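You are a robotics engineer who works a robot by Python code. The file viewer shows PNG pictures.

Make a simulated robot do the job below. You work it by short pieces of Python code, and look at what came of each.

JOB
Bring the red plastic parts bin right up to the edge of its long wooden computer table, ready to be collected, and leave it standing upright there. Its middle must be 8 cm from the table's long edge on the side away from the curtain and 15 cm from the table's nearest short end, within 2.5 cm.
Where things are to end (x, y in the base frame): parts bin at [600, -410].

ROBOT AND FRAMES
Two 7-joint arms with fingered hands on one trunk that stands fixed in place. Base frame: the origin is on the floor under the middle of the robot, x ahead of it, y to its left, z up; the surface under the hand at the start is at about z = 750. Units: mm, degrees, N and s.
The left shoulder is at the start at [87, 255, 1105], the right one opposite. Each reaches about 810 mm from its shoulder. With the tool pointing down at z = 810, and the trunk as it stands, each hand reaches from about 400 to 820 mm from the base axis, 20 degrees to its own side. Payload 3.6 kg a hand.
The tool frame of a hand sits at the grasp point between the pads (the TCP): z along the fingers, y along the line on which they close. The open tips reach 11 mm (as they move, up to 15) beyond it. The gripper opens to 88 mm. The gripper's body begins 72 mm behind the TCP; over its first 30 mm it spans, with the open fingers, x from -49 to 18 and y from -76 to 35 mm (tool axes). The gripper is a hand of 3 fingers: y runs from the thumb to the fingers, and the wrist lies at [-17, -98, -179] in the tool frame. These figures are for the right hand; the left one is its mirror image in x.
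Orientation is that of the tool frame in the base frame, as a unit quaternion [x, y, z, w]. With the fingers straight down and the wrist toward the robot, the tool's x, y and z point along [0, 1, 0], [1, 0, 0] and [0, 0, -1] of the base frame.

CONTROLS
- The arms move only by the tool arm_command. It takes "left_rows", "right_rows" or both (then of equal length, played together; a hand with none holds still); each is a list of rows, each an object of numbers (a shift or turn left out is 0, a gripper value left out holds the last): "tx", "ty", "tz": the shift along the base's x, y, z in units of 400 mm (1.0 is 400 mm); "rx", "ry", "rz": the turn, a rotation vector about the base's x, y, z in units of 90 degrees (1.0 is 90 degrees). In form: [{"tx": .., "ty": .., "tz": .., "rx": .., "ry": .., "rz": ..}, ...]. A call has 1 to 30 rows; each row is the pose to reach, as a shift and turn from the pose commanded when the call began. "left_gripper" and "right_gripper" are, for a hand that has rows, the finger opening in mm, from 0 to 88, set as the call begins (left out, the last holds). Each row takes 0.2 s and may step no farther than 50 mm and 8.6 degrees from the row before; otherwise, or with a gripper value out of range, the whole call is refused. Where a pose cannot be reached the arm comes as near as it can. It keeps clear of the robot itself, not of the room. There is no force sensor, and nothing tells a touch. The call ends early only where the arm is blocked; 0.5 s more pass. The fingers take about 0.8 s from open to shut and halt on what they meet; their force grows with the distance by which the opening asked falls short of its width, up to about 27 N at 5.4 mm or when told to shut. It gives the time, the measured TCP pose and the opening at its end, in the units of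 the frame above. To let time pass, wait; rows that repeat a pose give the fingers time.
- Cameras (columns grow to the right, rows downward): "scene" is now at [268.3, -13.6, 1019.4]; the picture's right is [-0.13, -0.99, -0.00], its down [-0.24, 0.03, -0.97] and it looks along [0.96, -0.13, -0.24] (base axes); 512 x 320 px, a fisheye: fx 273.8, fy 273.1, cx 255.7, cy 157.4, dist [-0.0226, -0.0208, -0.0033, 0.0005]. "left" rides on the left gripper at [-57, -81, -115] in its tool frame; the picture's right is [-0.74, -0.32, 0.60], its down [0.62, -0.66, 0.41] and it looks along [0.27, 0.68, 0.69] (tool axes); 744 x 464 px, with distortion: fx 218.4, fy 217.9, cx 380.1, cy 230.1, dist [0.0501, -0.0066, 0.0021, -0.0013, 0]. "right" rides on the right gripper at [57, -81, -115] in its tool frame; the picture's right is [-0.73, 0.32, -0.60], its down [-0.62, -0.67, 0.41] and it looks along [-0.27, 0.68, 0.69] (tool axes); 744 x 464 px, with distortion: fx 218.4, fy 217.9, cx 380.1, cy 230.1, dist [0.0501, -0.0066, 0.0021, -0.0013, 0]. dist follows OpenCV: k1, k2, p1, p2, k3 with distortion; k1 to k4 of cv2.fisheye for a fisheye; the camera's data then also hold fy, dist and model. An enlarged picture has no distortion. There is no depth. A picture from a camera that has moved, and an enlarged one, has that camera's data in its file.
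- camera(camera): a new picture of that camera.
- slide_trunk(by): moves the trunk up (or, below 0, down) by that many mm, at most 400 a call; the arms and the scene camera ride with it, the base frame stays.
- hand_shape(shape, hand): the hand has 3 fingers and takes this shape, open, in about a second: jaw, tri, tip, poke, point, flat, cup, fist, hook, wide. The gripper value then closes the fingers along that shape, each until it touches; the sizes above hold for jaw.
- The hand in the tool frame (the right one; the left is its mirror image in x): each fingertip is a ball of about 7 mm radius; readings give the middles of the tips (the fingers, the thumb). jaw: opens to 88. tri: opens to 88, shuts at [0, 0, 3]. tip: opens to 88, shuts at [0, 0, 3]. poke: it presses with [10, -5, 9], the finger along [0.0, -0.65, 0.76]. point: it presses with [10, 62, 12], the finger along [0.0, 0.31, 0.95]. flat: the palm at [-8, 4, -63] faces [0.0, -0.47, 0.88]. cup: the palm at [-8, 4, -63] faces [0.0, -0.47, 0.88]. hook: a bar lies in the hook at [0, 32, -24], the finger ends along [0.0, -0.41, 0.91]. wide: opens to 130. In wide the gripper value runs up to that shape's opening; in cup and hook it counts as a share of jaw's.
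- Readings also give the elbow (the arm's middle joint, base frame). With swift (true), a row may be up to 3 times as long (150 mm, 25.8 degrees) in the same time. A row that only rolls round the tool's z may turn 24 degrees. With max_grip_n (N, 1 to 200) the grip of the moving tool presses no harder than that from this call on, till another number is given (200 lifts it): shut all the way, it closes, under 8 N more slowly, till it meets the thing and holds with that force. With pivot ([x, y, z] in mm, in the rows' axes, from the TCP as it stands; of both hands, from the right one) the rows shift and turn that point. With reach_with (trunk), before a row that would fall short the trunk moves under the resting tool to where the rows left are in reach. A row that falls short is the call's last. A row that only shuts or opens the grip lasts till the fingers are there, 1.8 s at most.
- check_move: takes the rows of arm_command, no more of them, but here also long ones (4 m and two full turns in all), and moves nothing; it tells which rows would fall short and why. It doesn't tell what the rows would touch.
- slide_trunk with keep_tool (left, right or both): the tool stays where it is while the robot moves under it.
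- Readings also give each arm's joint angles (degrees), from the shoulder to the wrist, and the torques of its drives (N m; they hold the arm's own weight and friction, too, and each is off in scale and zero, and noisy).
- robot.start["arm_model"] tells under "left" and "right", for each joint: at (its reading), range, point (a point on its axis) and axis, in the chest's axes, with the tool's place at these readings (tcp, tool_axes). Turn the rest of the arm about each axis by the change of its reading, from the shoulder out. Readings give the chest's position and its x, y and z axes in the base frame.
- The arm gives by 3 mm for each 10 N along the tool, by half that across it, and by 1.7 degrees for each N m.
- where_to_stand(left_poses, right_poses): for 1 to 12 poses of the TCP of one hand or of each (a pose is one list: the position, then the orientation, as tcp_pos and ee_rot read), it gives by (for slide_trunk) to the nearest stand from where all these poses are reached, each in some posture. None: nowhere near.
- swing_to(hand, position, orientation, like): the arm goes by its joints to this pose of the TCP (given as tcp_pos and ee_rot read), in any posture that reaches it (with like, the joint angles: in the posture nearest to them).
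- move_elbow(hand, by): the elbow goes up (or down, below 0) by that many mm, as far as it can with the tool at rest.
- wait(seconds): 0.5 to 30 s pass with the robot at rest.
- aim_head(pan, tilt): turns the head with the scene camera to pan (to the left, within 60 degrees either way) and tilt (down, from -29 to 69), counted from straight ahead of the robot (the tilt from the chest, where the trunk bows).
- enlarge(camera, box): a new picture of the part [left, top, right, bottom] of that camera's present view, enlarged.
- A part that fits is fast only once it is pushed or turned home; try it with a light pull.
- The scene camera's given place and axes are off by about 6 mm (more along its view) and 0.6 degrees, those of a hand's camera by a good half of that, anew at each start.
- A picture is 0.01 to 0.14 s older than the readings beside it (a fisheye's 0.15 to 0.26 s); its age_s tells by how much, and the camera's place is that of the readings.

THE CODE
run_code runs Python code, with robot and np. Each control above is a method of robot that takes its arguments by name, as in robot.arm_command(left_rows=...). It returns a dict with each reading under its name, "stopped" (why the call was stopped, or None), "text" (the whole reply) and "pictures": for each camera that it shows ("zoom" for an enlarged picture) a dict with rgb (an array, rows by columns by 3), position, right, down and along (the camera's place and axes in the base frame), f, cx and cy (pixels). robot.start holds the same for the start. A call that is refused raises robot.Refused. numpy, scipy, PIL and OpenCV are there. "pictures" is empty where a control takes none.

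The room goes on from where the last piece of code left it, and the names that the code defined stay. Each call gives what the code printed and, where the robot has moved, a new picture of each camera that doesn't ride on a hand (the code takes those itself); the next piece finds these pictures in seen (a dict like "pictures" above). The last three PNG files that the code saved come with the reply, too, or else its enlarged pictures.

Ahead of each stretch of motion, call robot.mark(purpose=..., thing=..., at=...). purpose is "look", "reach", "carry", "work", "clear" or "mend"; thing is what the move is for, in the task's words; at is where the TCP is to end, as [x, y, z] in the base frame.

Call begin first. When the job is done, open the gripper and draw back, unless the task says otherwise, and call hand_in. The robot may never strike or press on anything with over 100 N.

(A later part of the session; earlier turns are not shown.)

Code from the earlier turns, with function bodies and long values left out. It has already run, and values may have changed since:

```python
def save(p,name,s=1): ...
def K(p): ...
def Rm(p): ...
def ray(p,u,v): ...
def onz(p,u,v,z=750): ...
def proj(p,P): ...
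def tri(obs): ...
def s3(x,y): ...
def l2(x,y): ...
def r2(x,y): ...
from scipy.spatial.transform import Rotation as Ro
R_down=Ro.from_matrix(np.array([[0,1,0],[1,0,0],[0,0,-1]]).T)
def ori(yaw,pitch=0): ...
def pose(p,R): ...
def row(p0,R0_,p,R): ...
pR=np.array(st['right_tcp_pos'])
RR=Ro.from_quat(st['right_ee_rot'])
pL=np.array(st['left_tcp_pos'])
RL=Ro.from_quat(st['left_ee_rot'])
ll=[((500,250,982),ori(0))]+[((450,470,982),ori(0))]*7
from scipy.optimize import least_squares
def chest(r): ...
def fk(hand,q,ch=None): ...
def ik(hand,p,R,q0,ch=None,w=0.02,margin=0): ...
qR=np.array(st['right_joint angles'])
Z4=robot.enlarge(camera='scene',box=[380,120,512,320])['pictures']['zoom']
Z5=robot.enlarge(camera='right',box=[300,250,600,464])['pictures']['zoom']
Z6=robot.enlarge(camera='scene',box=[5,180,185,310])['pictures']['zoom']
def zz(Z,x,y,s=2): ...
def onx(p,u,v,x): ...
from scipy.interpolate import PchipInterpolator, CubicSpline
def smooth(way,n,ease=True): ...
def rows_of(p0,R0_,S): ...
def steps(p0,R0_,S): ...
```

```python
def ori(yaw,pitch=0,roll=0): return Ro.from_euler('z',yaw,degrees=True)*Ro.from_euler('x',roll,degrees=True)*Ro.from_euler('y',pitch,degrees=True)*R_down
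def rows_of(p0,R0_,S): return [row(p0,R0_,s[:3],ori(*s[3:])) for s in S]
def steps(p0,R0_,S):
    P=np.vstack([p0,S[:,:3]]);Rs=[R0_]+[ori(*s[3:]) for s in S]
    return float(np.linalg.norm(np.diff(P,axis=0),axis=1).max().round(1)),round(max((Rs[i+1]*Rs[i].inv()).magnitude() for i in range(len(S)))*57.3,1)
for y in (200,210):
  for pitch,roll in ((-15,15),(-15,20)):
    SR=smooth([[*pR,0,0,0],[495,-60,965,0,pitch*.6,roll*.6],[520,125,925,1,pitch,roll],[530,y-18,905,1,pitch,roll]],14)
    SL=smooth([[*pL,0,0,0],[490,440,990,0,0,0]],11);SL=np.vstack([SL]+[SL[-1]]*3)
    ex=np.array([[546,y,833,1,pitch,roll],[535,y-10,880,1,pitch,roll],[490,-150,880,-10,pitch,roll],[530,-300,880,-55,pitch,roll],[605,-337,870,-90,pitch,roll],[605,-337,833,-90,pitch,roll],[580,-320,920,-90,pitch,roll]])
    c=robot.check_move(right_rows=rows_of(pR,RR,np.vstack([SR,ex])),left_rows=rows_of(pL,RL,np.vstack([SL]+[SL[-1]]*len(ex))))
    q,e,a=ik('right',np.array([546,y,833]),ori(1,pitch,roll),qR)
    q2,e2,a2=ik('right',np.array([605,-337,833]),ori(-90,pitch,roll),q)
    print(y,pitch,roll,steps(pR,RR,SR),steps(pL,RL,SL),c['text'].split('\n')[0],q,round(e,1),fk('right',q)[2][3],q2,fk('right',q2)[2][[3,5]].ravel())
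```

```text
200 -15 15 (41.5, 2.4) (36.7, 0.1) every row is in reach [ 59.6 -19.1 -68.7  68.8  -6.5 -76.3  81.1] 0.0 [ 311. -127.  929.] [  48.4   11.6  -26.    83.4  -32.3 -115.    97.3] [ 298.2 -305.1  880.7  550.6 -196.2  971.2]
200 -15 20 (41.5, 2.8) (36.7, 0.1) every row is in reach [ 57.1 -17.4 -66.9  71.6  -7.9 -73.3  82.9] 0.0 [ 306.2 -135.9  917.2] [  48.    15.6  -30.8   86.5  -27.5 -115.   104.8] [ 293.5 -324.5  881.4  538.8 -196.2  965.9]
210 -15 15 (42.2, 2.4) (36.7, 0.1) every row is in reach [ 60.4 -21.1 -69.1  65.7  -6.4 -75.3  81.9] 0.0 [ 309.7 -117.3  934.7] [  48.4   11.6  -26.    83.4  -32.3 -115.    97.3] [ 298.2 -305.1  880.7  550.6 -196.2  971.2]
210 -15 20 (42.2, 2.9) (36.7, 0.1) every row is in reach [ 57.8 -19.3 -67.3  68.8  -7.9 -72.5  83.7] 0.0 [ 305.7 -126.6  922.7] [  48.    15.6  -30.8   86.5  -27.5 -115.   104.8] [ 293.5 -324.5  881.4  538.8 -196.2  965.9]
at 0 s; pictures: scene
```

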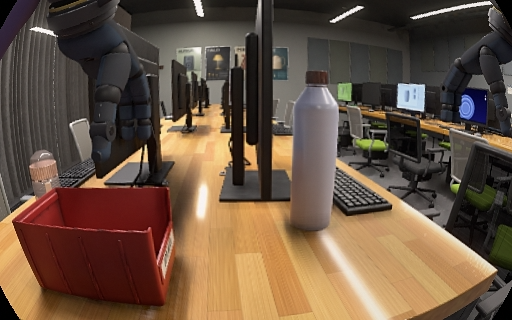

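```python
pitch,roll=-15,15
SR=smooth([[*pR,0,0,0],[495,-60,965,0,pitch*.6,roll*.6],[520,125,925,1,pitch,roll],[530,184,905,1,pitch,roll]],14)
SL=smooth([[*pL,0,0,0],[490,440,990,0,0,0]],11);SL=np.vstack([SL]+[SL[-1]]*3)
robot.mark(purpose='reach',thing='red plastic parts bin',at=[530,184,905])
r=robot.arm_command(right_rows=rows_of(pR,RR,SR),left_rows=rows_of(pL,RL,SL),right_gripper=64)
print(r['text'])
cmdR=SR[-1].copy()
L1=robot.camera(camera='left')['pictures']['left'];R1=robot.camera(camera='right')['pictures']['right']
save(L1,'l1.png',2);save(R1,'r1.png',2)
```

```text
clock: 4.0
left_tcp_pos: [489.1, 440.4, 990.7]
left_ee_rot: [0.707, 0.708, -0.001, -0.001]
left_width: 87.4
left_shape: jaw
left_fingertips: [[-10.1, 50.9, 3.1], [10.3, 51.2, 2.6], [0.1, -50.6, 1.6]]
left_joint angles: [63.0, 86.6, -38.6, 116.0, 76.6, -71.3, 29.8]
left_joint torques: [7.19, 6.58, 5.79, 0.82, -0.07, 0.39, 0.09]
left_elbow: [128.8, 564.5, 1103.7]
right_tcp_pos: [529.3, 182.4, 906.1]
right_ee_rot: [0.702, 0.689, 0.181, -0.001]
right_width: 64.9
right_shape: jaw
right_fingertips: [[10.0, 38.9, 3.1], [-9.7, 38.9, 3.7], [0.4, -40.6, 3.5]]
right_joint angles: [86.8, -11.5, -87.9, 83.4, 23.5, -85.4, 101.3]
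right_joint torques: [13.3, -1.6, 6.69, 2.03, -0.27, 0.18, 0.07]
right_elbow: [381.5, -163.9, 1040.0]
left joints allow a turn about the tool's z of: [180.0, -60.0]
right joints allow a turn about the tool's z of: [30.0, -70.0]
trunk travel left (down, up): [-250.0, 507.0]
chest position: [71.9, 2.2, 1109.5]
chest axes: [[0.9843, -0.0003, -0.1766], [0.0, 1.0, -0.0017], [0.1766, 0.0017, 0.9843]]
head pan, tilt: [-7.5, 13.8]
at 4 s; pictures: scene, l1.png, r1.png
```

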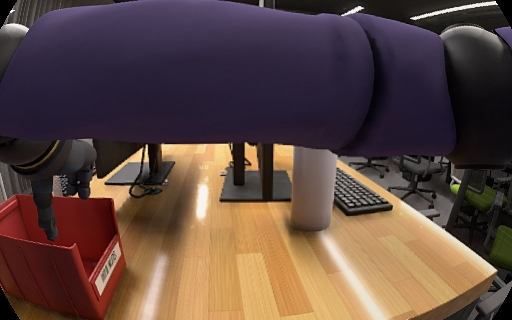

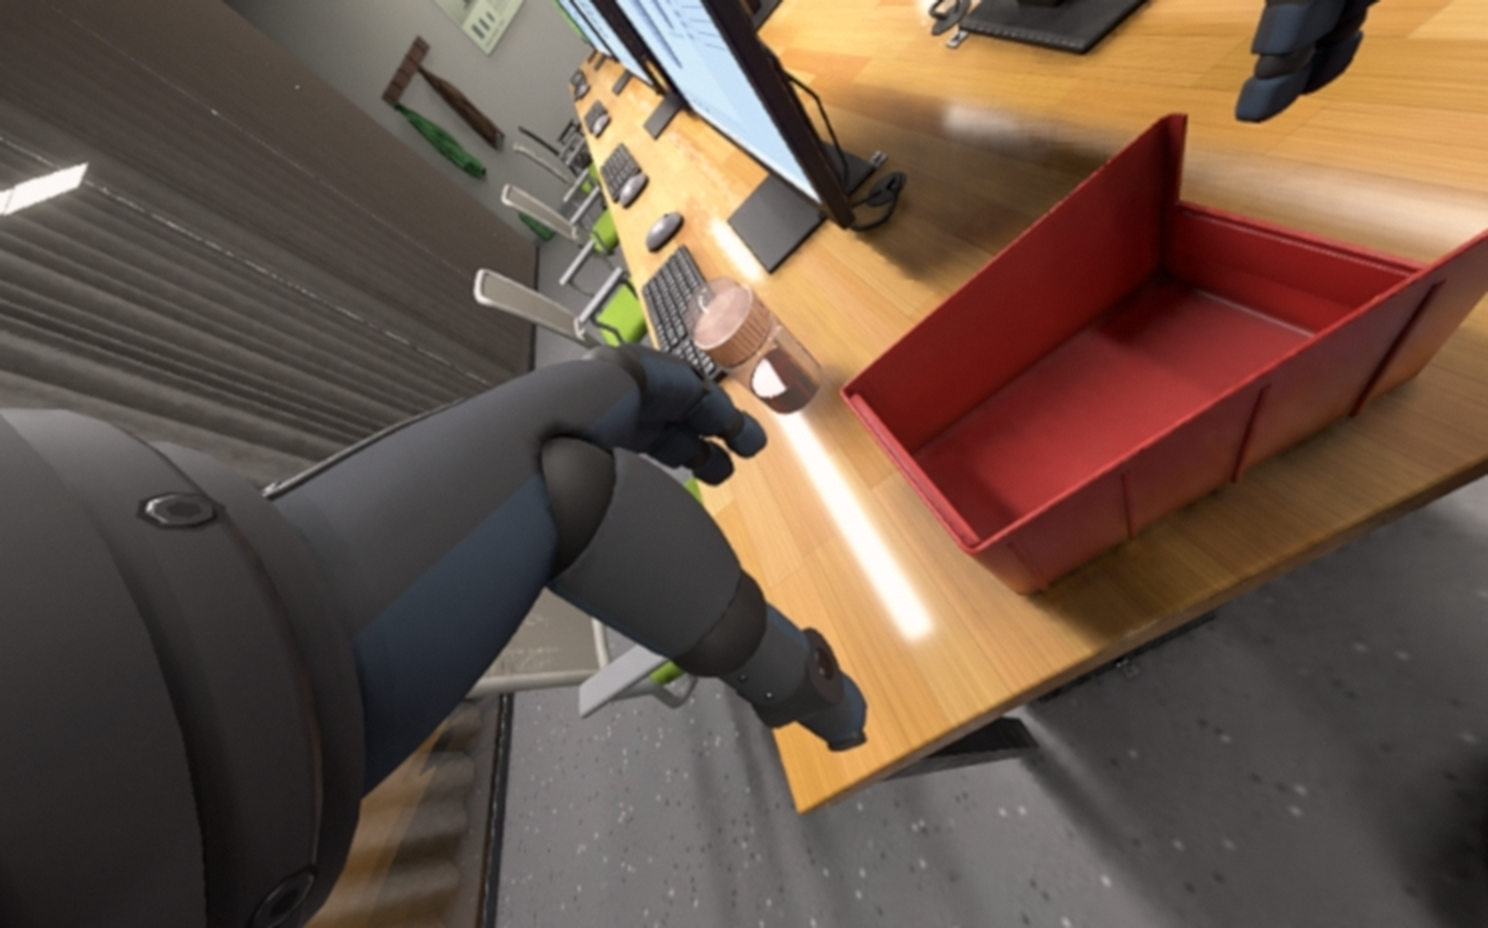

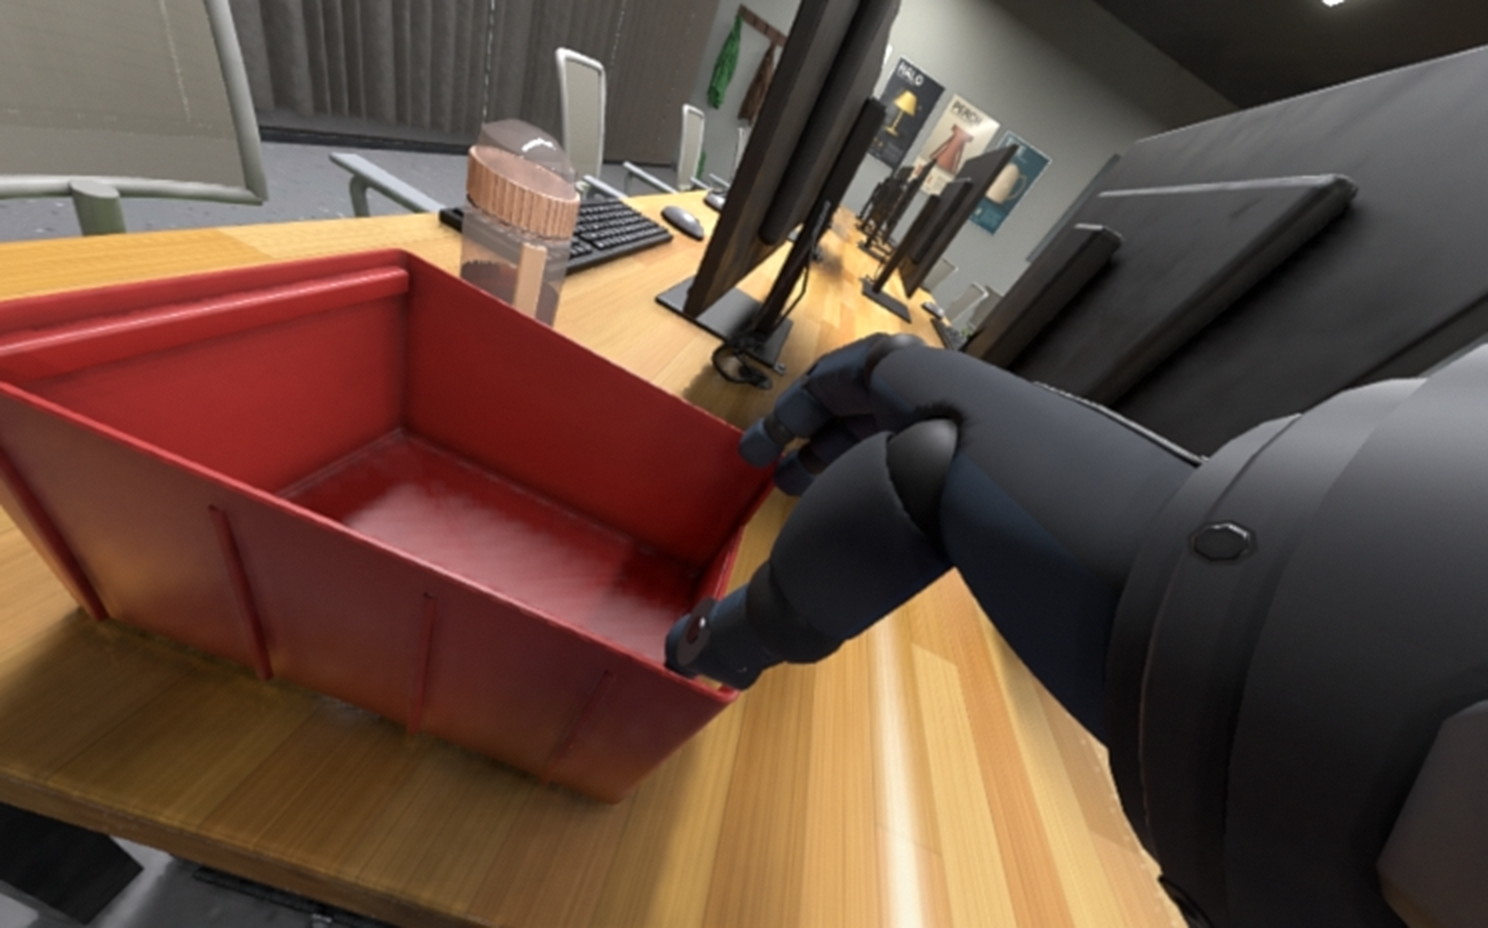

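```python
S1=robot.camera(camera='scene')['pictures']['scene']
save(S1,'s1.png',3)
def P2(p,x,y,s=2): return (p,(x+.5)/s-.5,(y+.5)/s-.5)
print('far top back',tri([P2(L1,843,390),P2(R1,402,250)]))
print('near bot back',tri([P2(L1,1030,596),P2(R1,88,615)]))
print('rib2 top',tri([P2(L1,1127,473),P2(R1,215,507)]))
print('rib3 top',tri([P2(L1,1267,387),P2(R1,430,595)]))
print('rib4 top',tri([P2(L1,1441,283),P2(R1,610,672)]))
print('rib2 bot',tri([P2(L1,1135,538),P2(R1,267,681)]))
print('rib3 bot',tri([P2(L1,1236,482),P2(R1,413,733)]))
print('rib4 bot',tri([P2(L1,1355,416),P2(R1,547,780)]))
print('near top back',onz(*P2(L1,973,553),z=866),'far top front',onz(*P2(L1,1180,114),z=868))
print('near top front',onz(*P2(R1,738,693),z=868),'near bot front',onz(*P2(R1,615,803),z=745))
def tips(r,h='right'):
    R=Ro.from_quat(r[h+'_ee_rot']);return R.apply(r[h+'_fingertips'])+r[h+'_tcp_pos']
T=tips(r);print(T,proj(S1,T)*3,proj(R1,T)*2,proj(L1,T)*2)
for q in (S1,L1,R1): print(q['position'],q['along'].round(3).tolist())
Z7=robot.enlarge(camera='scene',box=[0,150,140,290])['pictures']['zoom'];save(Z7,'z7.png',2)
Z8=robot.enlarge(camera='right',box=[280,270,440,400])['pictures']['zoom'];save(Z8,'z8.png',2)
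```

```text
far top back (array([630.9, 390.3, 883.2]), [array([-0.3, -0.8]), array([-1.1,  0.7])])
near bot back (array([493.3, 385.4, 761.8]), [array([-0.9, -1.3]), array([-3.5,  2.2])])
rib2 top (array([489.7, 318.8, 871.5]), [array([-1.5, -1.8]), array([-4.5,  2.7])])
rib3 top (array([489.5, 262.7, 872.1]), [array([-1.5, -1.6]), array([-2.7,  2.4])])
rib4 top (array([488.3, 208.2, 874.1]), [array([-1.6, -1.7]), array([-1.9,  2.5])])
rib2 bot (array([490. , 318.2, 771. ]), [array([-1.2, -1.2]), array([-2.7,  2.3])])
rib3 bot (array([489.6, 262.9, 772.1]), [array([-1.6, -1.4]), array([-2.4,  2.7])])
rib4 bot (array([489.7, 207.5, 774. ]), [array([-2.4, -1.9]), array([-2.3,  3.6])])
near top back [496.  392.1 866. ] far top front [639.  154.8 868. ]
near top front [503.7 165.3 868. ] near bot front [502.4 172.5 745. ]
[[567.6 190.9 915.4]
 [568.  172.  909.8]
 [490.9 185.7 892.9]] [[208.7 555. ]
 [245.4 567.3]
 [144.3 681.7]] [[764.9 460.5]
 [798.8 490.6]
 [701.2 669.4]] [[1265.   101.9]
 [1313.4   73.6]
 [1535.9  183.2]]
[ 267.9  -11.1 1020. ] [0.962, -0.126, -0.242]
[ 408.9  382.  1107. ] [0.675, 0.268, -0.688]
[ 421.1  213.5 1010.2] [0.831, -0.119, -0.543]
at 4 s; pictures: s1.png, z7.png, z8.png
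```

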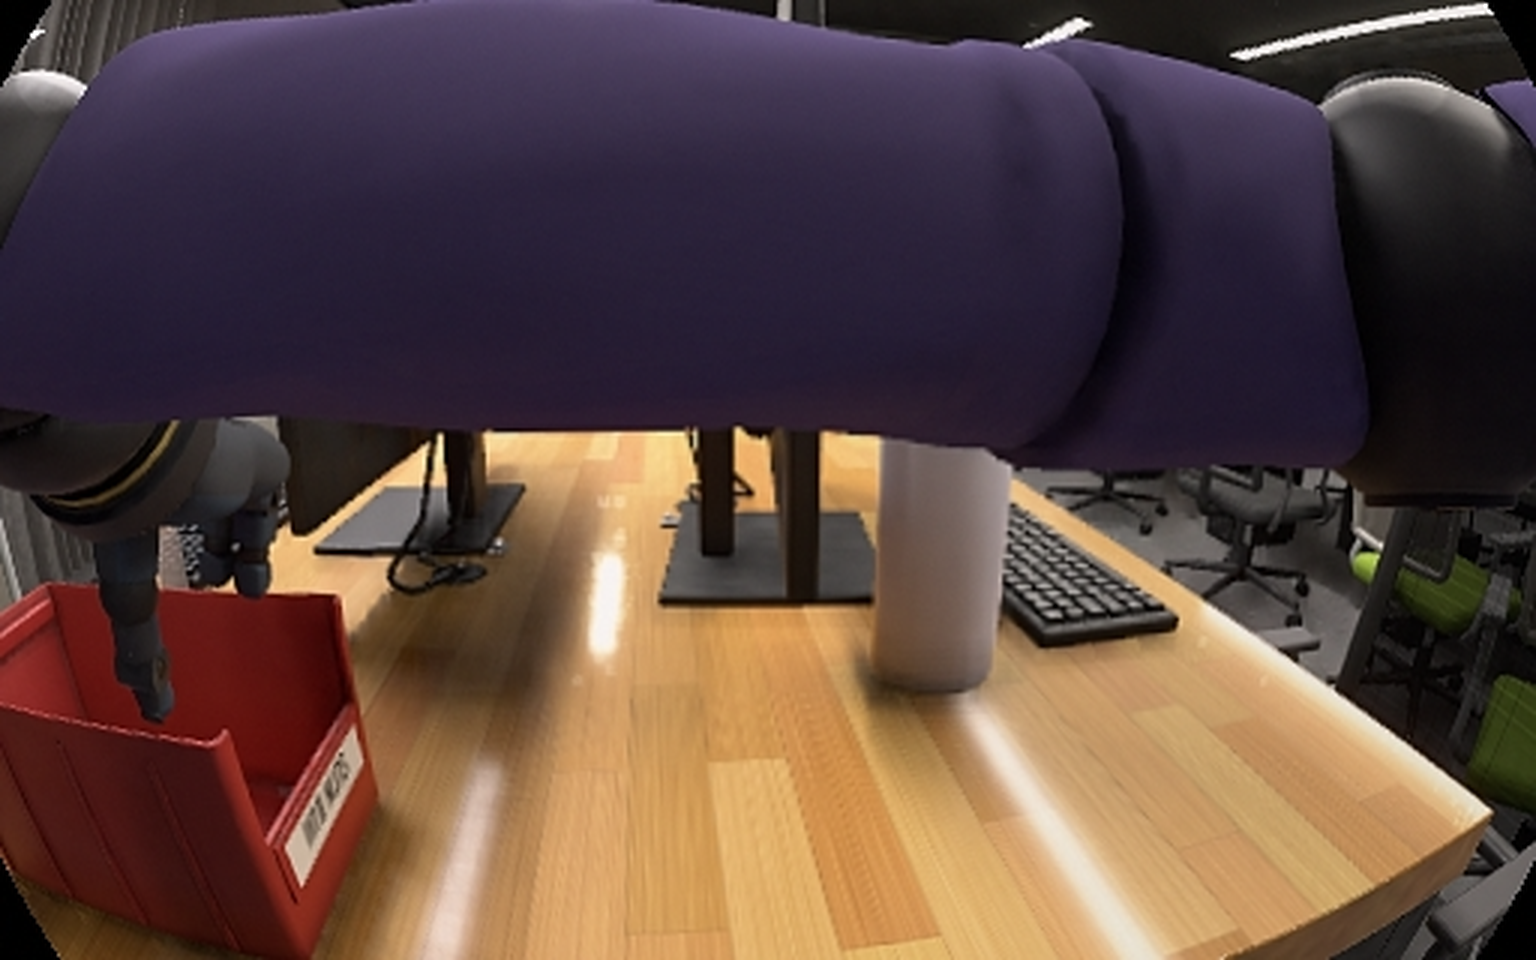

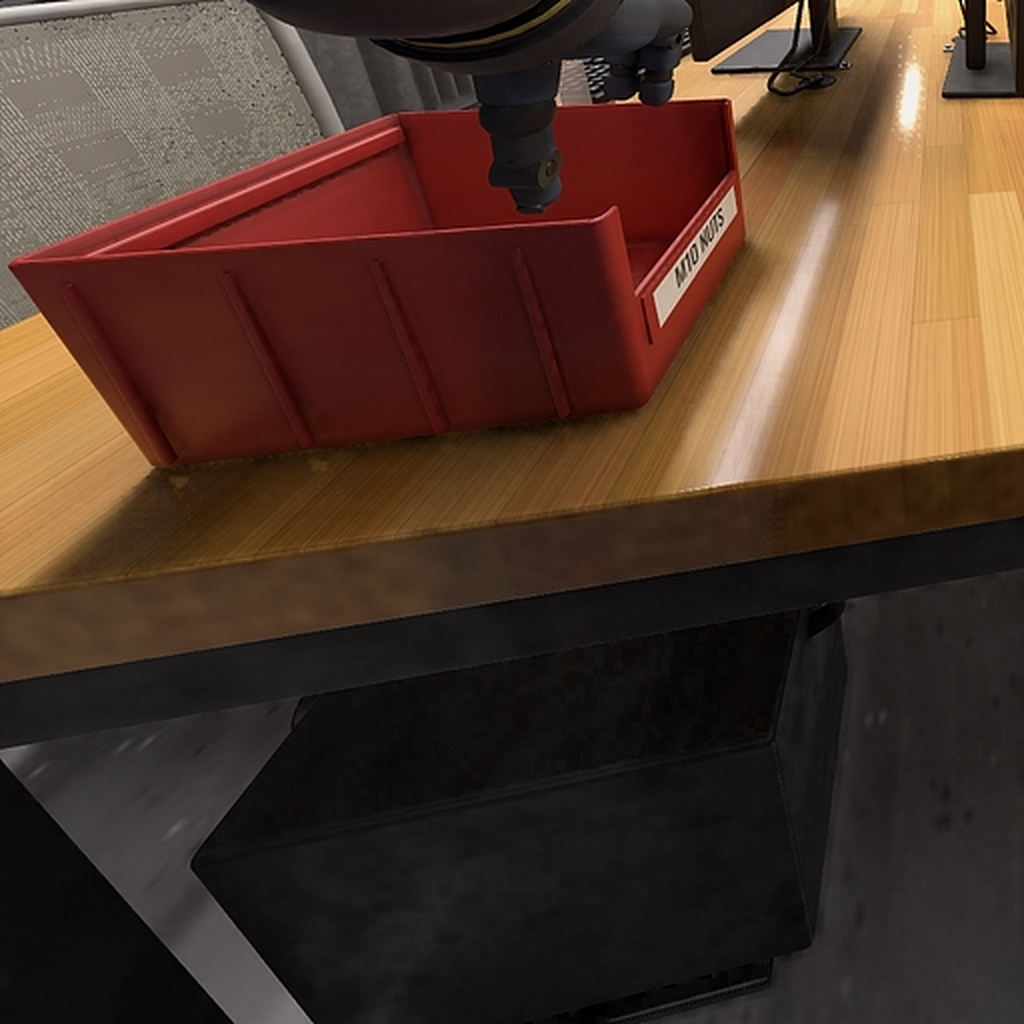

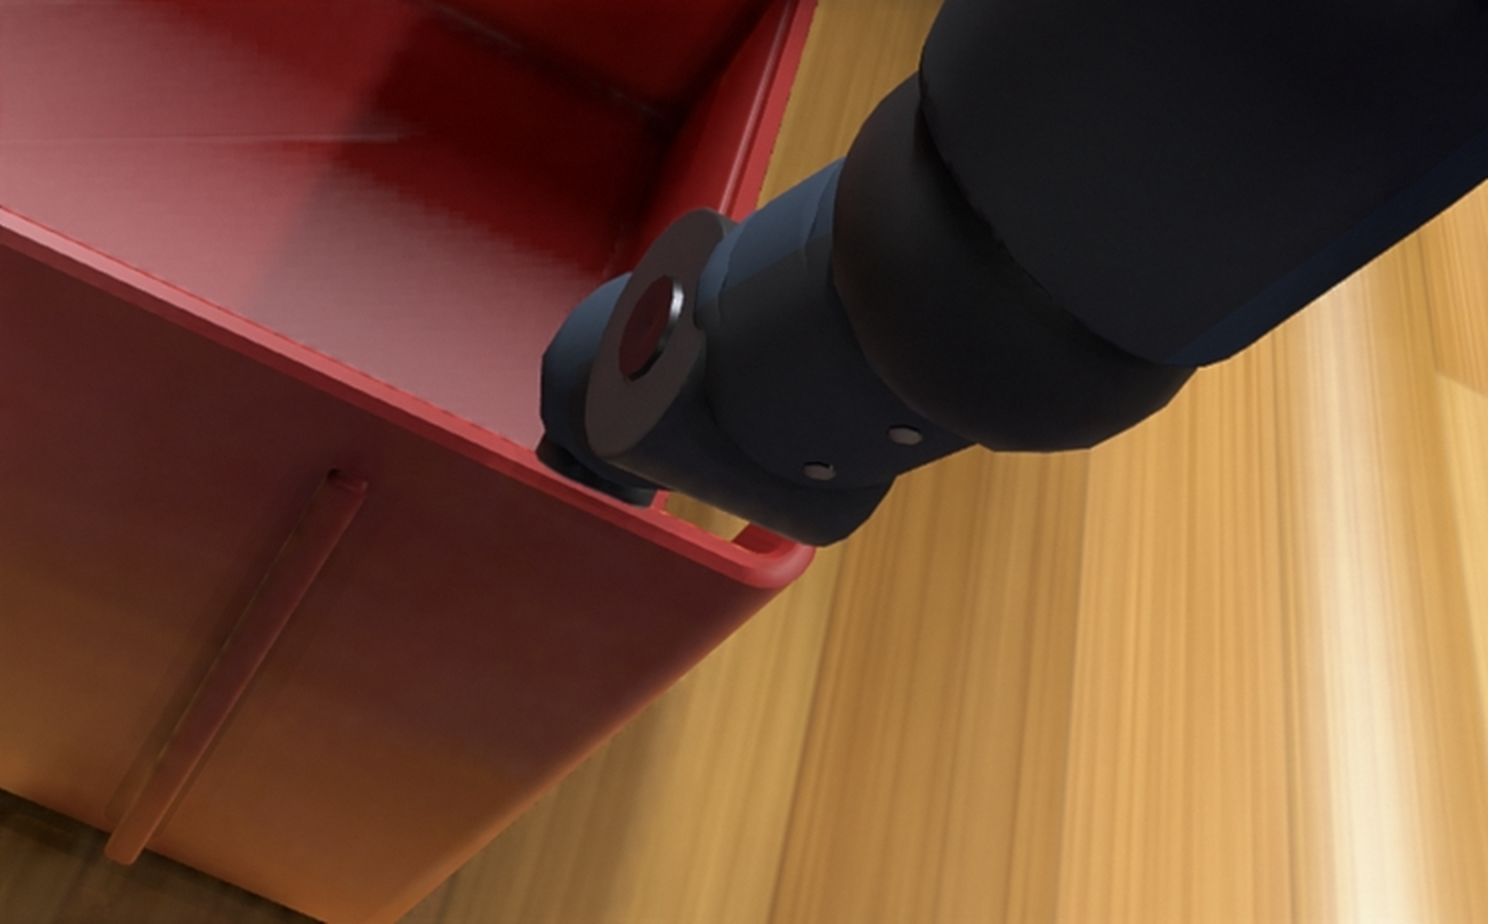

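```python
def adj(p,e):
    q=dict(p);M=Rm(p);U,_,Vt=np.linalg.svd(M);M=U@Vt
    q['position']=np.array(p['position'])+M@e[:3]
    M2=M@Ro.from_rotvec(np.radians(e[3:6])).as_matrix()
    q['right'],q['down'],q['along']=M2.T;return q
# observations: (camera kind, picture, u, v, bin pose index, point name)
OB=[]
def add(kind,o,k,n): OB.append((kind,*o,k,n))
for n,q in dict(ntb=(39,661),ntf=(451,683),ftb=(163,564),ftf=(506,563),nbf=(492,916),nbb=(128,862)).items(): add(0,s3(*q),0,n)
for n,q in dict(r1=(424,158),r2=(550,147),r3=(670,139),r4=(785,132),b2=(594,305),b3=(703,293),b4=(805,283),ntb=(381,137),ntf=(857,97)).items(): add(0,zz(Z6,*q),0,n)
for n,q in dict(ntb=(611,771),ntf=(890,558),ftf=(795,409),nbf=(957,610),nbb=(745,753)).items(): add(1,l2(*q),0,n)
for n,q in dict(ntb=(10,266),ntf=(615,207),ftb=(398,113),ftf=(729,99),nbf=(643,406),nbb=(155,466),r1=(67,285),r2=(226,273),r3=(376,261),r4=(517,250),b2=(309,447),b3=(441,431),b4=(564,417)).items(): add(0,zz(Z7,*q),1,n)
for n,q in dict(ftb=(843,390),ntb=(973,553),nbb=(1030,596),r2=(1127,473),r3=(1267,387),r4=(1441,283),b2=(1135,538),b3=(1236,482),b4=(1355,416),ftf=(1185,114)).items(): add(1,P2(L1,*q),1,n)
for n,q in dict(ftb=(402,250),nbb=(88,615),r2=(215,507),r3=(430,595),r4=(610,672),b2=(267,681),b3=(413,733),b4=(547,780),nbf=(615,803)).items(): add(2,P2(R1,*q),1,n)
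# world points seen by several cameras
WO=[(0,*s3(1492,815),'corner'),(0,*zz(Z4,741,398),'corner'),(2,*r2(709,785),'corner'),(2,*zz(Z5,328,634),'corner'),
    (0,*s3(659,603),'mb'),(1,*l2(832,308),'mb'),(1,*P2(L1,1084,54),'mb'),
    (0,*s3(313,551),'mbl'),(1,*P2(L1,769,273),'mbl'),(2,*P2(R1,656,299),'mbl'),
    (1,*l2(980,280),'ml'),(2,*r2(508,222),'ml')]
WN={'corner':(452,-485,748),'mb':(916,-5,748),'mbl':(1060,375,750),'ml':(700,-80,839)}
# table edges: (kind, picture, u, v, which)
EO=[(1,*l2(*q),'x') for q in [(725,926),(1000,785),(1250,672),(1486,574)]]+[(2,*r2(*q),'x') for q in [(0,412),(300,565),(550,697),(709,785)]]+\
   [(0,*zz(Z4,*q),'x') for q in [(0,503),(370,448),(741,398)]]+[(0,*zz(Z7,*q),'x') for q in [(0,595),(512,514),(1023,447)]]+[(1,*P2(L1,*q),'x') for q in [(800,813),(1100,668),(1486,455)]]+\
   [(2,*r2(*q),'y') for q in [(709,785),(733,710),(868,330)]]+[(0,*zz(Z4,*q),'y') for q in [(741,398),(478,243),(330,156)]]
names=sorted({o[5] for o in OB})
init=dict(ntb=(-73,118,118),ntf=(-68,-118,118),ftb=(73,118,118),ftf=(73,-118,118),nbf=(-73,-118,0),nbb=(-73,118,0),r1=(-75,100,105),r2=(-75,42,105),r3=(-75,-16,105),r4=(-75,-74,105),b2=(-75,42,3),b3=(-75,-16,3),b4=(-75,-74,3))
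def unpack(x):
    E=x[:18].reshape(3,6);B=x[18:24].reshape(2,3);zt,xe,ye=x[24:27];Lh,Wh,H=x[27:30]
    Pn=dict(zip(names,x[30:30+3*len(names)].reshape(-1,3)));Wn=dict(zip(WN,x[30+3*len(names):].reshape(-1,3)))
    return E,B,zt,xe,ye,Lh,Wh,H,Pn,Wn
def bw(b,p,zt): return Ro.from_euler('z',b[2],degrees=True).apply(p)+[b[0],b[1],zt]
def res(x):
    E,B,zt,xe,ye,Lh,Wh,H,Pn,Wn=unpack(x);o=[]
    for k,p,u,v,i,n in OB: o+=list((proj(adj(p,E[k]),bw(B[i],Pn[n],zt))[0]-[u,v])/1.0)
    for k,p,u,v,n in WO: o+=list((proj(adj(p,E[k]),Wn[n])[0]-[u,v])/1.0)
    for k,p,u,v,w in EO:
        X=onz(adj(p,E[k]),u,v,zt);o.append((X[0]-xe if w=='x' else X[1]-ye)/2.5)
    o+=list((E/np.array([[5,5,7,.5,.5,.5],[3,3,4,.3,.3,.3],[3,3,4,.3,.3,.3]])).ravel())
    for n,t in dict(ntb=(-Wh,Lh,H),ntf=(-Wh+6,-Lh,H),ftb=(Wh,Lh,H),ftf=(Wh,-Lh,H),nbf=(-Wh,-Lh+2,1),nbb=(-Wh,Lh-2,1)).items(): o+=list((Pn[n]-t)/2.5)
    o+=[(Wn['corner'][2]-zt)/1,(zt-750)/6]
    return np.array(o)
x0=np.r_[np.zeros(18),620,195,1,568,277,1,748,452,-485,118,73,118,np.array([init[n] for n in names]).ravel(),np.array(list(WN.values())).ravel()].astype(float)
s=least_squares(res,x0,loss='soft_l1')
E,B,zt,xe,ye,Lh,Wh,H,Pn,Wn=unpack(s.x)
print(s.cost,np.abs(s.fun).max());print(E.round(2).tolist());print(B,zt,xe,ye,Lh,Wh,H)
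for n in names: print(n,Pn[n],bw(B[1],Pn[n],zt))
print(Wn)
```

```text
29.860909146286662 3.3017988909772384
[[-5.71, -5.56, 2.17, -0.2, -0.11, -0.17], [-1.72, 1.19, 1.14, -0.22, -0.15, -0.16], [2.86, 5.39, 0.35, -0.18, -0.26, -0.09]]
[[612.1 194.7   0.4]
 [566.4 278.8   0.1]] 749.7578750486459 452.14038592264654 -481.90514235039507 114.60350548697006 70.95396935295051 123.68832623956376
b2 [-74.5  40.4   6.1] [491.8 319.1 755.8]
b3 [-74.2 -17.7   6. ] [492.2 261.  755.7]
b4 [-74.2 -76.    6.2] [492.3 202.7 756. ]
ftb [ 73.3 115.4 123.7] [639.5 394.3 873.5]
ftf [  68.6 -115.7  124.5] [635.2 163.3 874.2]
nbb [-71.6 109.2   0.5] [494.6 387.9 750.3]
nbf [ -69.5 -110.7    0.4] [497.1 168.  750.2]
ntb [-72.4 116.  122.7] [493.8 394.7 872.4]
ntf [ -64.3 -115.2  123.9] [502.2 163.5 873.6]
r1 [-73.7  99.2 110.4] [492.5 377.9 860.2]
r2 [-74.1  40.9 111.2] [492.3 319.6 861. ]
r3 [-73.9 -17.8 110.9] [492.5 260.9 860.7]
r4 [-74.  -76.4 110.7] [492.5 202.3 860.4]
{'corner': array([ 451.8, -480.1,  749.7]), 'mb': array([910.6,   0.5, 750.4]), 'mbl': array([1054.5,  379. ,  753.1]), 'ml': array([707.4, -80.1, 829.1])}
at 4 s; pictures: none, as the robot has not moved
```

```python
qn=np.array(r['right_joint angles']);CH=chest(r)
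p1=cmdR[:3].copy();Rc1=ori(*cmdR[3:])
for y in (235,245,278,288):
  for roll_ in (15,25,35,45):
    for pit in (-15,):
      W_=np.array([[485,y-35,915,0,pit,roll_],[495,y,842,0,pit,roll_],[495,y-10,880,0,pit,roll_]])
      c=robot.check_move(right_rows=rows_of(p1,Rc1,W_))
      q,e,a=ik('right',np.array([495,y,842]),ori(0,pit,roll_),qn)
      print(y,roll_,pit,q,round(e,1),fk('right',q)[2][3],c['text'].split('\n')[0][:230])
```

```text
235 15 -15 [ 79.4 -22.1 -94.9  70.5  17.4 -81.9 107.2] 0.0 [ 346.9 -107.5 1007.4] every row is in reach
235 25 -15 [ 76.6 -17.4 -94.   76.4  11.8 -77.7 114.9] 0.0 [ 352.  -131.2  990.7] every row is in reach
235 35 -15 [ 72.9 -13.2 -92.9  80.5   5.  -72.7 122.4] 0.0 [ 351.4 -152.3  971.2] every row is in reach
235 45 -15 [ 68.7  -9.8 -91.6  83.   -2.8 -67.  130. ] 0.0 [ 345.6 -170.1  949.8] every row is in reach
245 15 -15 [ 74.6 -23.  -90.1  68.9  11.6 -81.9 102.5] 3.0 [ 336.6 -103.3  989.1] right hand would fall short: row 2 (row 2: joint 2 at its end (1 is at the shoulder); short by 9.0 mm and 0.0 degrees; another posture of the arm reaches the last pose; with reach_with the robot looks for a place from which the ro
245 25 -15 [ 76.6 -19.4 -94.   73.4  12.  -76.8 114.8] 0.0 [ 347.9 -121.   992.5] every row is in reach
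245 35 -15 [ 73.1 -15.2 -93.1  77.8   5.3 -72.  122.5] 0.0 [ 348.4 -142.1  973.3] every row is in reach
245 45 -15 [ 68.9 -11.8 -91.9  80.5  -2.6 -66.4 130.3] 0.0 [ 343.5 -159.9  952.2] every row is in reach
278 15 -15 [ 74.2 -23.  -90.   68.4  11.  -77.5 103. ] 22.7 [ 335.9 -103.3  987.5] right hand would fall short: row 2, 3 (row 2: joint 2 at its end (1 is at the shoulder); short by 82.0 mm and 0.0 degrees; no clear posture reaches the last pose from here; it does with the tool turned by [10.0, 10.0, 5.0] degrees
278 25 -15 [ 72.5 -23.  -90.   67.6   7.7 -73.6 110.6] 9.5 [ 332.1 -103.3  980. ] right hand would fall short: row 2, 3 (row 2: joint 2 at its end (1 is at the shoulder); short by 33.0 mm and 0.0 degrees; no clear posture reaches the last pose from here; it does with the tool turned by [0.0, 14.0, 6.0] degrees 
278 35 -15 [ 73.4 -22.1 -93.6  68.    6.1 -69.  122.6] 0.0 [ 335.5 -107.9  981.3] every row is in reach
278 45 -15 [ 69.6 -18.4 -92.7  71.3  -1.9 -63.9 131.2] 0.0 [ 334.1 -125.7  961.2] every row is in reach
288 15 -15 [ 74.1 -23.  -90.   68.2  10.8 -76.2 103.1] 28.8 [ 335.7 -103.3  987.1] right hand would fall short: row 1, 2, 3 (row 1: joint 2 at its end (1 is at the shoulder); short by 13.0 mm and 0.0 degrees; no clear posture reaches the last pose from here; it does with the tool turned by [14.0, -1.0, 4.0] degr
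288 25 -15 [ 72.4 -23.  -90.   67.4   7.5 -72.2 110.8] 15.7 [ 331.9 -103.3  979.5] right hand would fall short: row 2, 3 (row 2: joint 2 at its end (1 is at the shoulder); short by 55.0 mm and 0.0 degrees; no clear posture reaches the last pose from here; it does with the tool turned by [10.0, 8.0, 7.0] degrees 
288 35 -15 [ 70.  -23.  -90.   66.3   2.6 -67.9 119.1] 3.4 [ 326.5 -103.3  969.8] right hand would fall short: row 2 (row 2: joint 2 at its end (1 is at the shoulder); short by 8.0 mm and 0.0 degrees; another posture of the arm reaches the last pose; with reach_with the robot looks for a place from which the ro
288 45 -15 [ 69.8 -20.6 -93.   68.2  -1.6 -63.  131.5] 0.0 [ 330.3 -115.1  964.3] every row is in reach
at 4 s; pictures: scene
```

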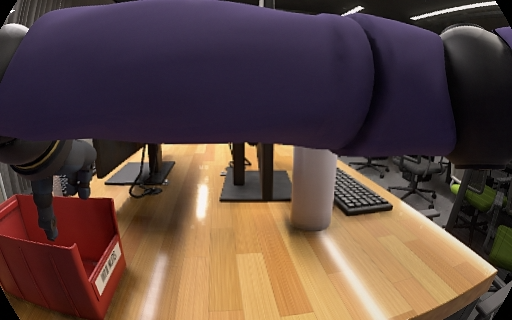

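```python
roll=24
SG=smooth([cmdR,[499,212,900,0,-15,21],[491,234,872,0,-15,roll],[495,244,844,0,-15,roll]],6)
ex=np.array([[495,235,885,0,-15,roll],[480,-120,890,-8,-15,roll],[505,-290,890,-55,-15,roll],[566,-335,870,-90,-15,roll],[566,-335,844,-90,-15,roll],[535,-320,925,-90,-15,roll]])
c=robot.check_move(right_rows=rows_of(p1,Rc1,np.vstack([SG,ex])))
print(SG,steps(p1,Rc1,SG),c['text'].split('\n')[0])
if c['text'].startswith('every'):
    robot.mark(purpose='reach',thing='red plastic parts bin',at=[495,244,844])
    r=robot.arm_command(right_rows=rows_of(p1,Rc1,SG));print(r['text']);cmdR=SG[-1].copy()
    L2=robot.camera(camera='left')['pictures']['left'];R2=robot.camera(camera='right')['pictures']['right']
    save(L2,'l2.png',2);save(R2,'r2.png',2)
    Z=robot.enlarge(camera='scene',box=[0,150,140,290])['pictures']['zoom'];save(Z,'z.png',2)
```

```text
[[517.9 192.7 904.5   0.6 -15.   17.1]
 [502.7 206.5 901.7   0.1 -15.   20. ]
 [495.1 220.  893.9   0.  -15.   22.3]
 [491.1 232.4 875.1   0.  -15.   24. ]
 [492.2 240.6 856.4   0.  -15.   24. ]
 [495.  244.  844.    0.  -15.   24. ]] (22.9, 3.0) every row is in reach
clock: 5.7
left_tcp_pos: [489.1, 440.5, 990.6]
left_ee_rot: [0.707, 0.708, -0.001, -0.001]
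left_width: 87.4
left_shape: jaw
left_fingertips: [[-10.1, 50.9, 3.1], [10.3, 51.2, 2.6], [0.1, -50.6, 1.6]]
left_joint angles: [63.1, 86.6, -38.5, 116.0, 76.6, -71.5, 29.8]
left_joint torques: [7.45, 6.36, 5.62, 0.94, -0.01, 0.39, 0.01]
left_elbow: [128.9, 565.9, 1100.9]
right_tcp_pos: [493.7, 244.3, 844.8]
right_ee_rot: [0.706, 0.666, 0.234, -0.053]
right_width: 64.9
right_shape: jaw
right_fingertips: [[10.0, 38.9, 3.1], [-9.7, 38.9, 3.7], [0.4, -40.6, 3.5]]
right_joint angles: [76.4, -19.9, -92.4, 74.1, 11.7, -79.1, 112.5]
right_joint torques: [12.55, -3.74, 6.33, 3.3, -0.42, 0.01, 0.02]
right_elbow: [346.7, -121.6, 990.5]
right joints allow a turn about the tool's z of: [10.0, -130.0]
trunk travel left (down, up): [-250.0, 507.0]
chest position: [70.8, 2.5, 1108.6]
chest axes: [[0.9842, -0.0003, -0.1771], [0.0, 1.0, -0.0019], [0.1771, 0.0019, 0.9842]]
head pan, tilt: [-7.4, 13.8]
at 6 s; pictures: scene, l2.png, r2.png, z.png
```

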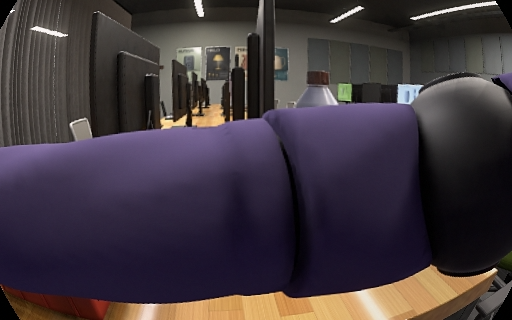

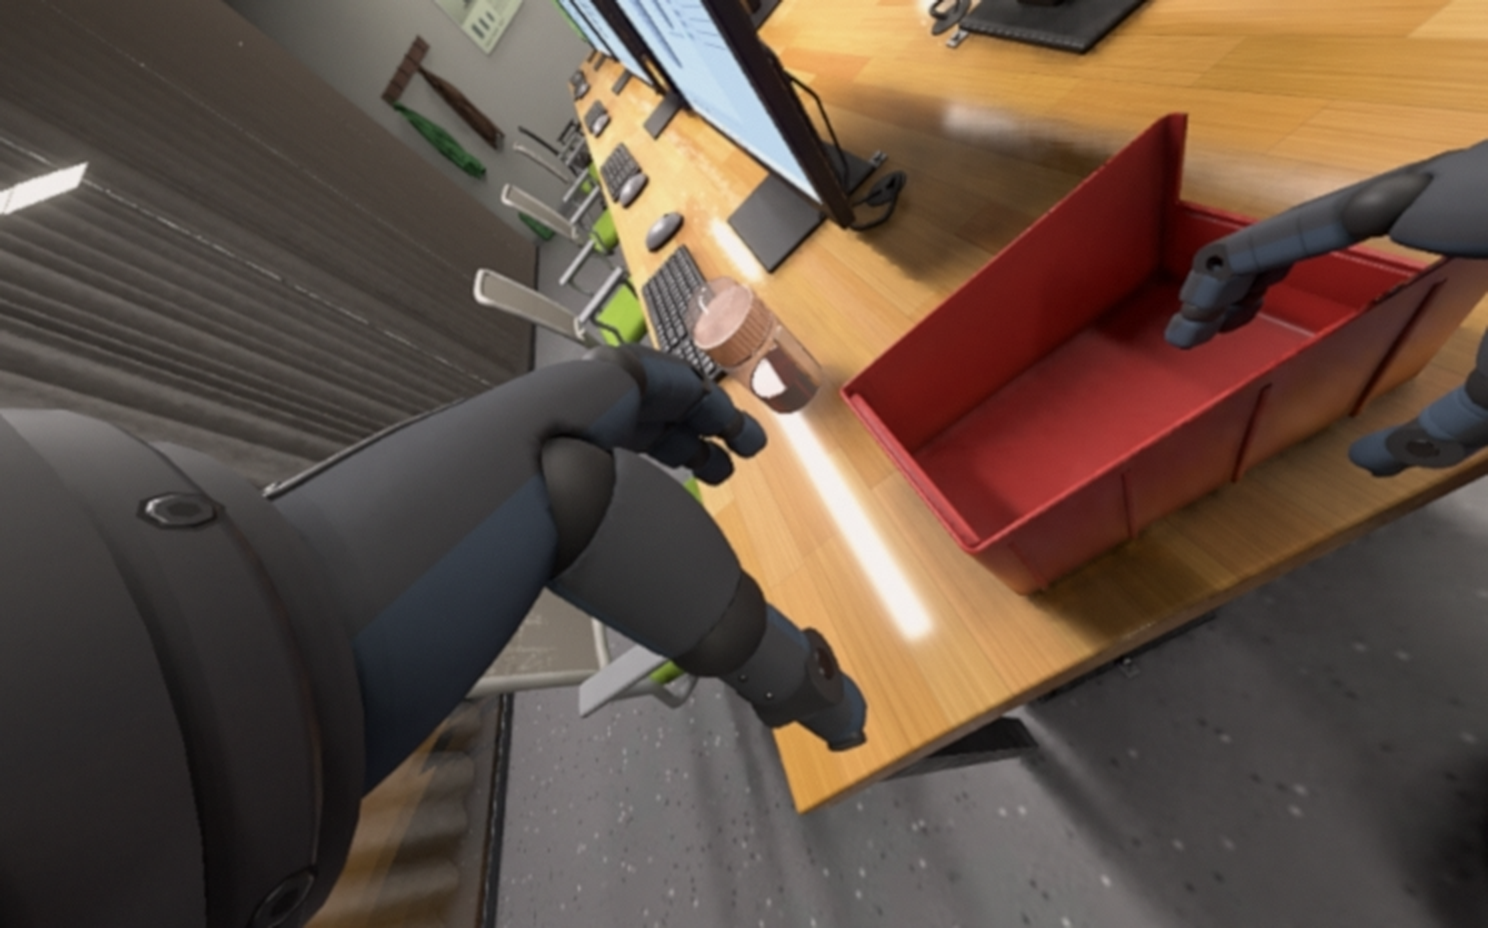

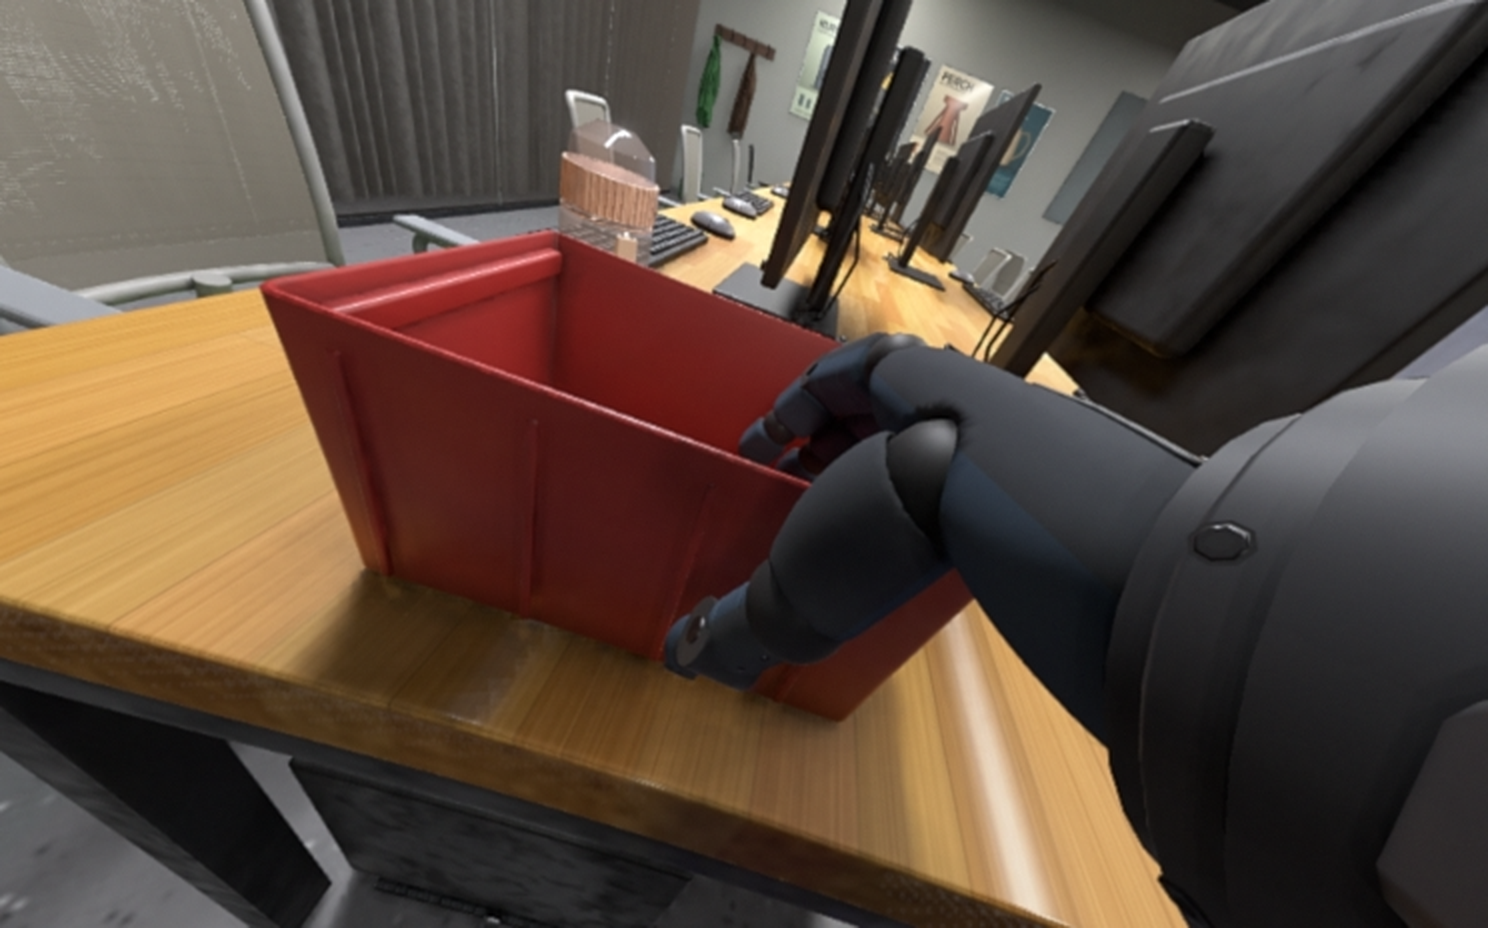

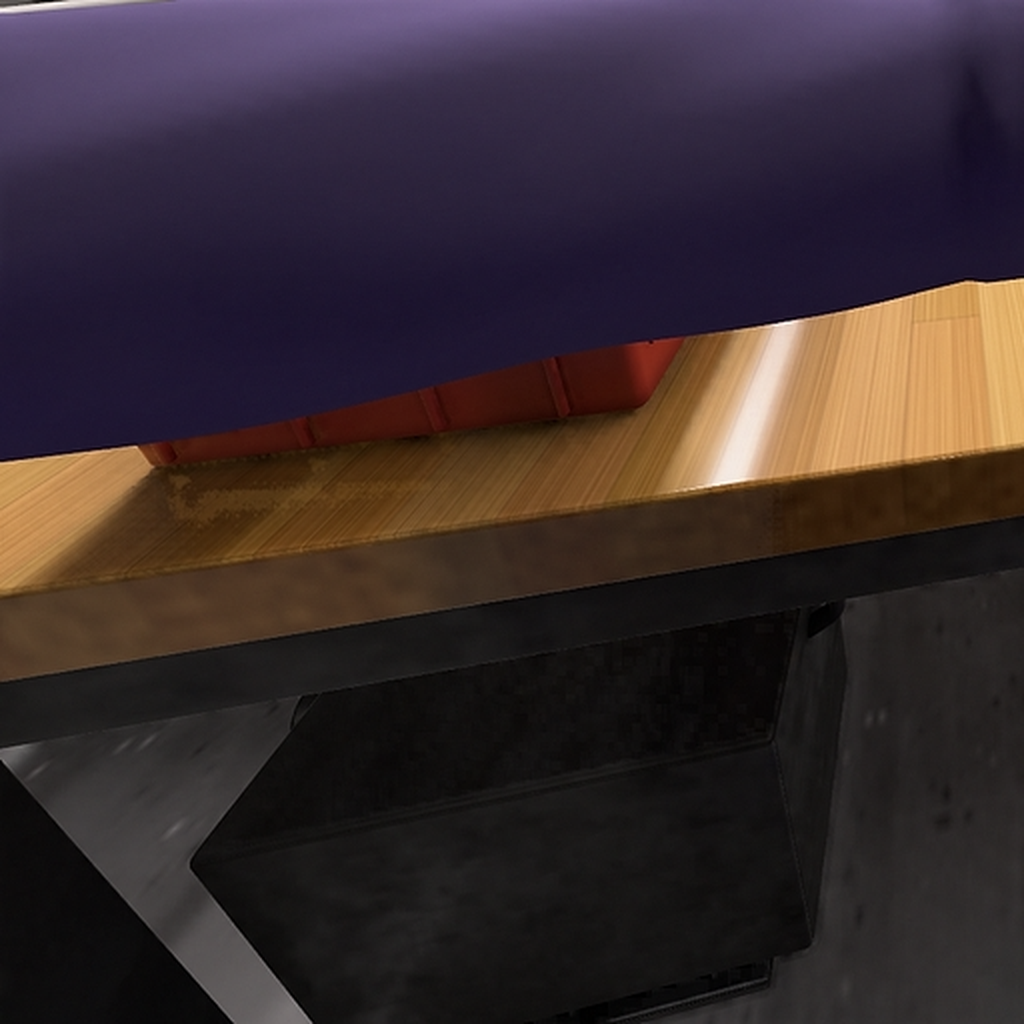

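```python
robot.mark(purpose='reach',thing='red plastic parts bin',at=[495,244,844])
r=robot.arm_command(right_rows=[dict(tx=0)],right_gripper=0)
def show(r): print({k:r[k] for k in ('stopped','clock','right_tcp_pos','right_ee_rot','right_width','right_fingertips','right_joint angles','right_joint torques','right_elbow')})
show(r)
L3=robot.camera(camera='left')['pictures']['left'];R3=robot.camera(camera='right')['pictures']['right']
save(L3,'l3.png',2);save(R3,'r3.png',2)
```

```text
{'stopped': None, 'clock': 8.4, 'right_tcp_pos': [493.8, 244.5, 844.6], 'right_ee_rot': [0.706, 0.666, 0.236, -0.053], 'right_width': 0.0, 'right_fingertips': [[9.8, 3.8, 3.2], [-9.6, 4.3, 4.1], [0.3, -10.0, 1.9]], 'right_joint angles': [76.4, -19.9, -92.5, 74.1, 11.7, -79.1, 112.6], 'right_joint torques': [11.74, -4.49, 6.18, 2.9, -0.44, 0.14, 0.05], 'right_elbow': [346.7, -121.6, 990.5]}
at 8 s; pictures: scene, l3.png, r3.png
```

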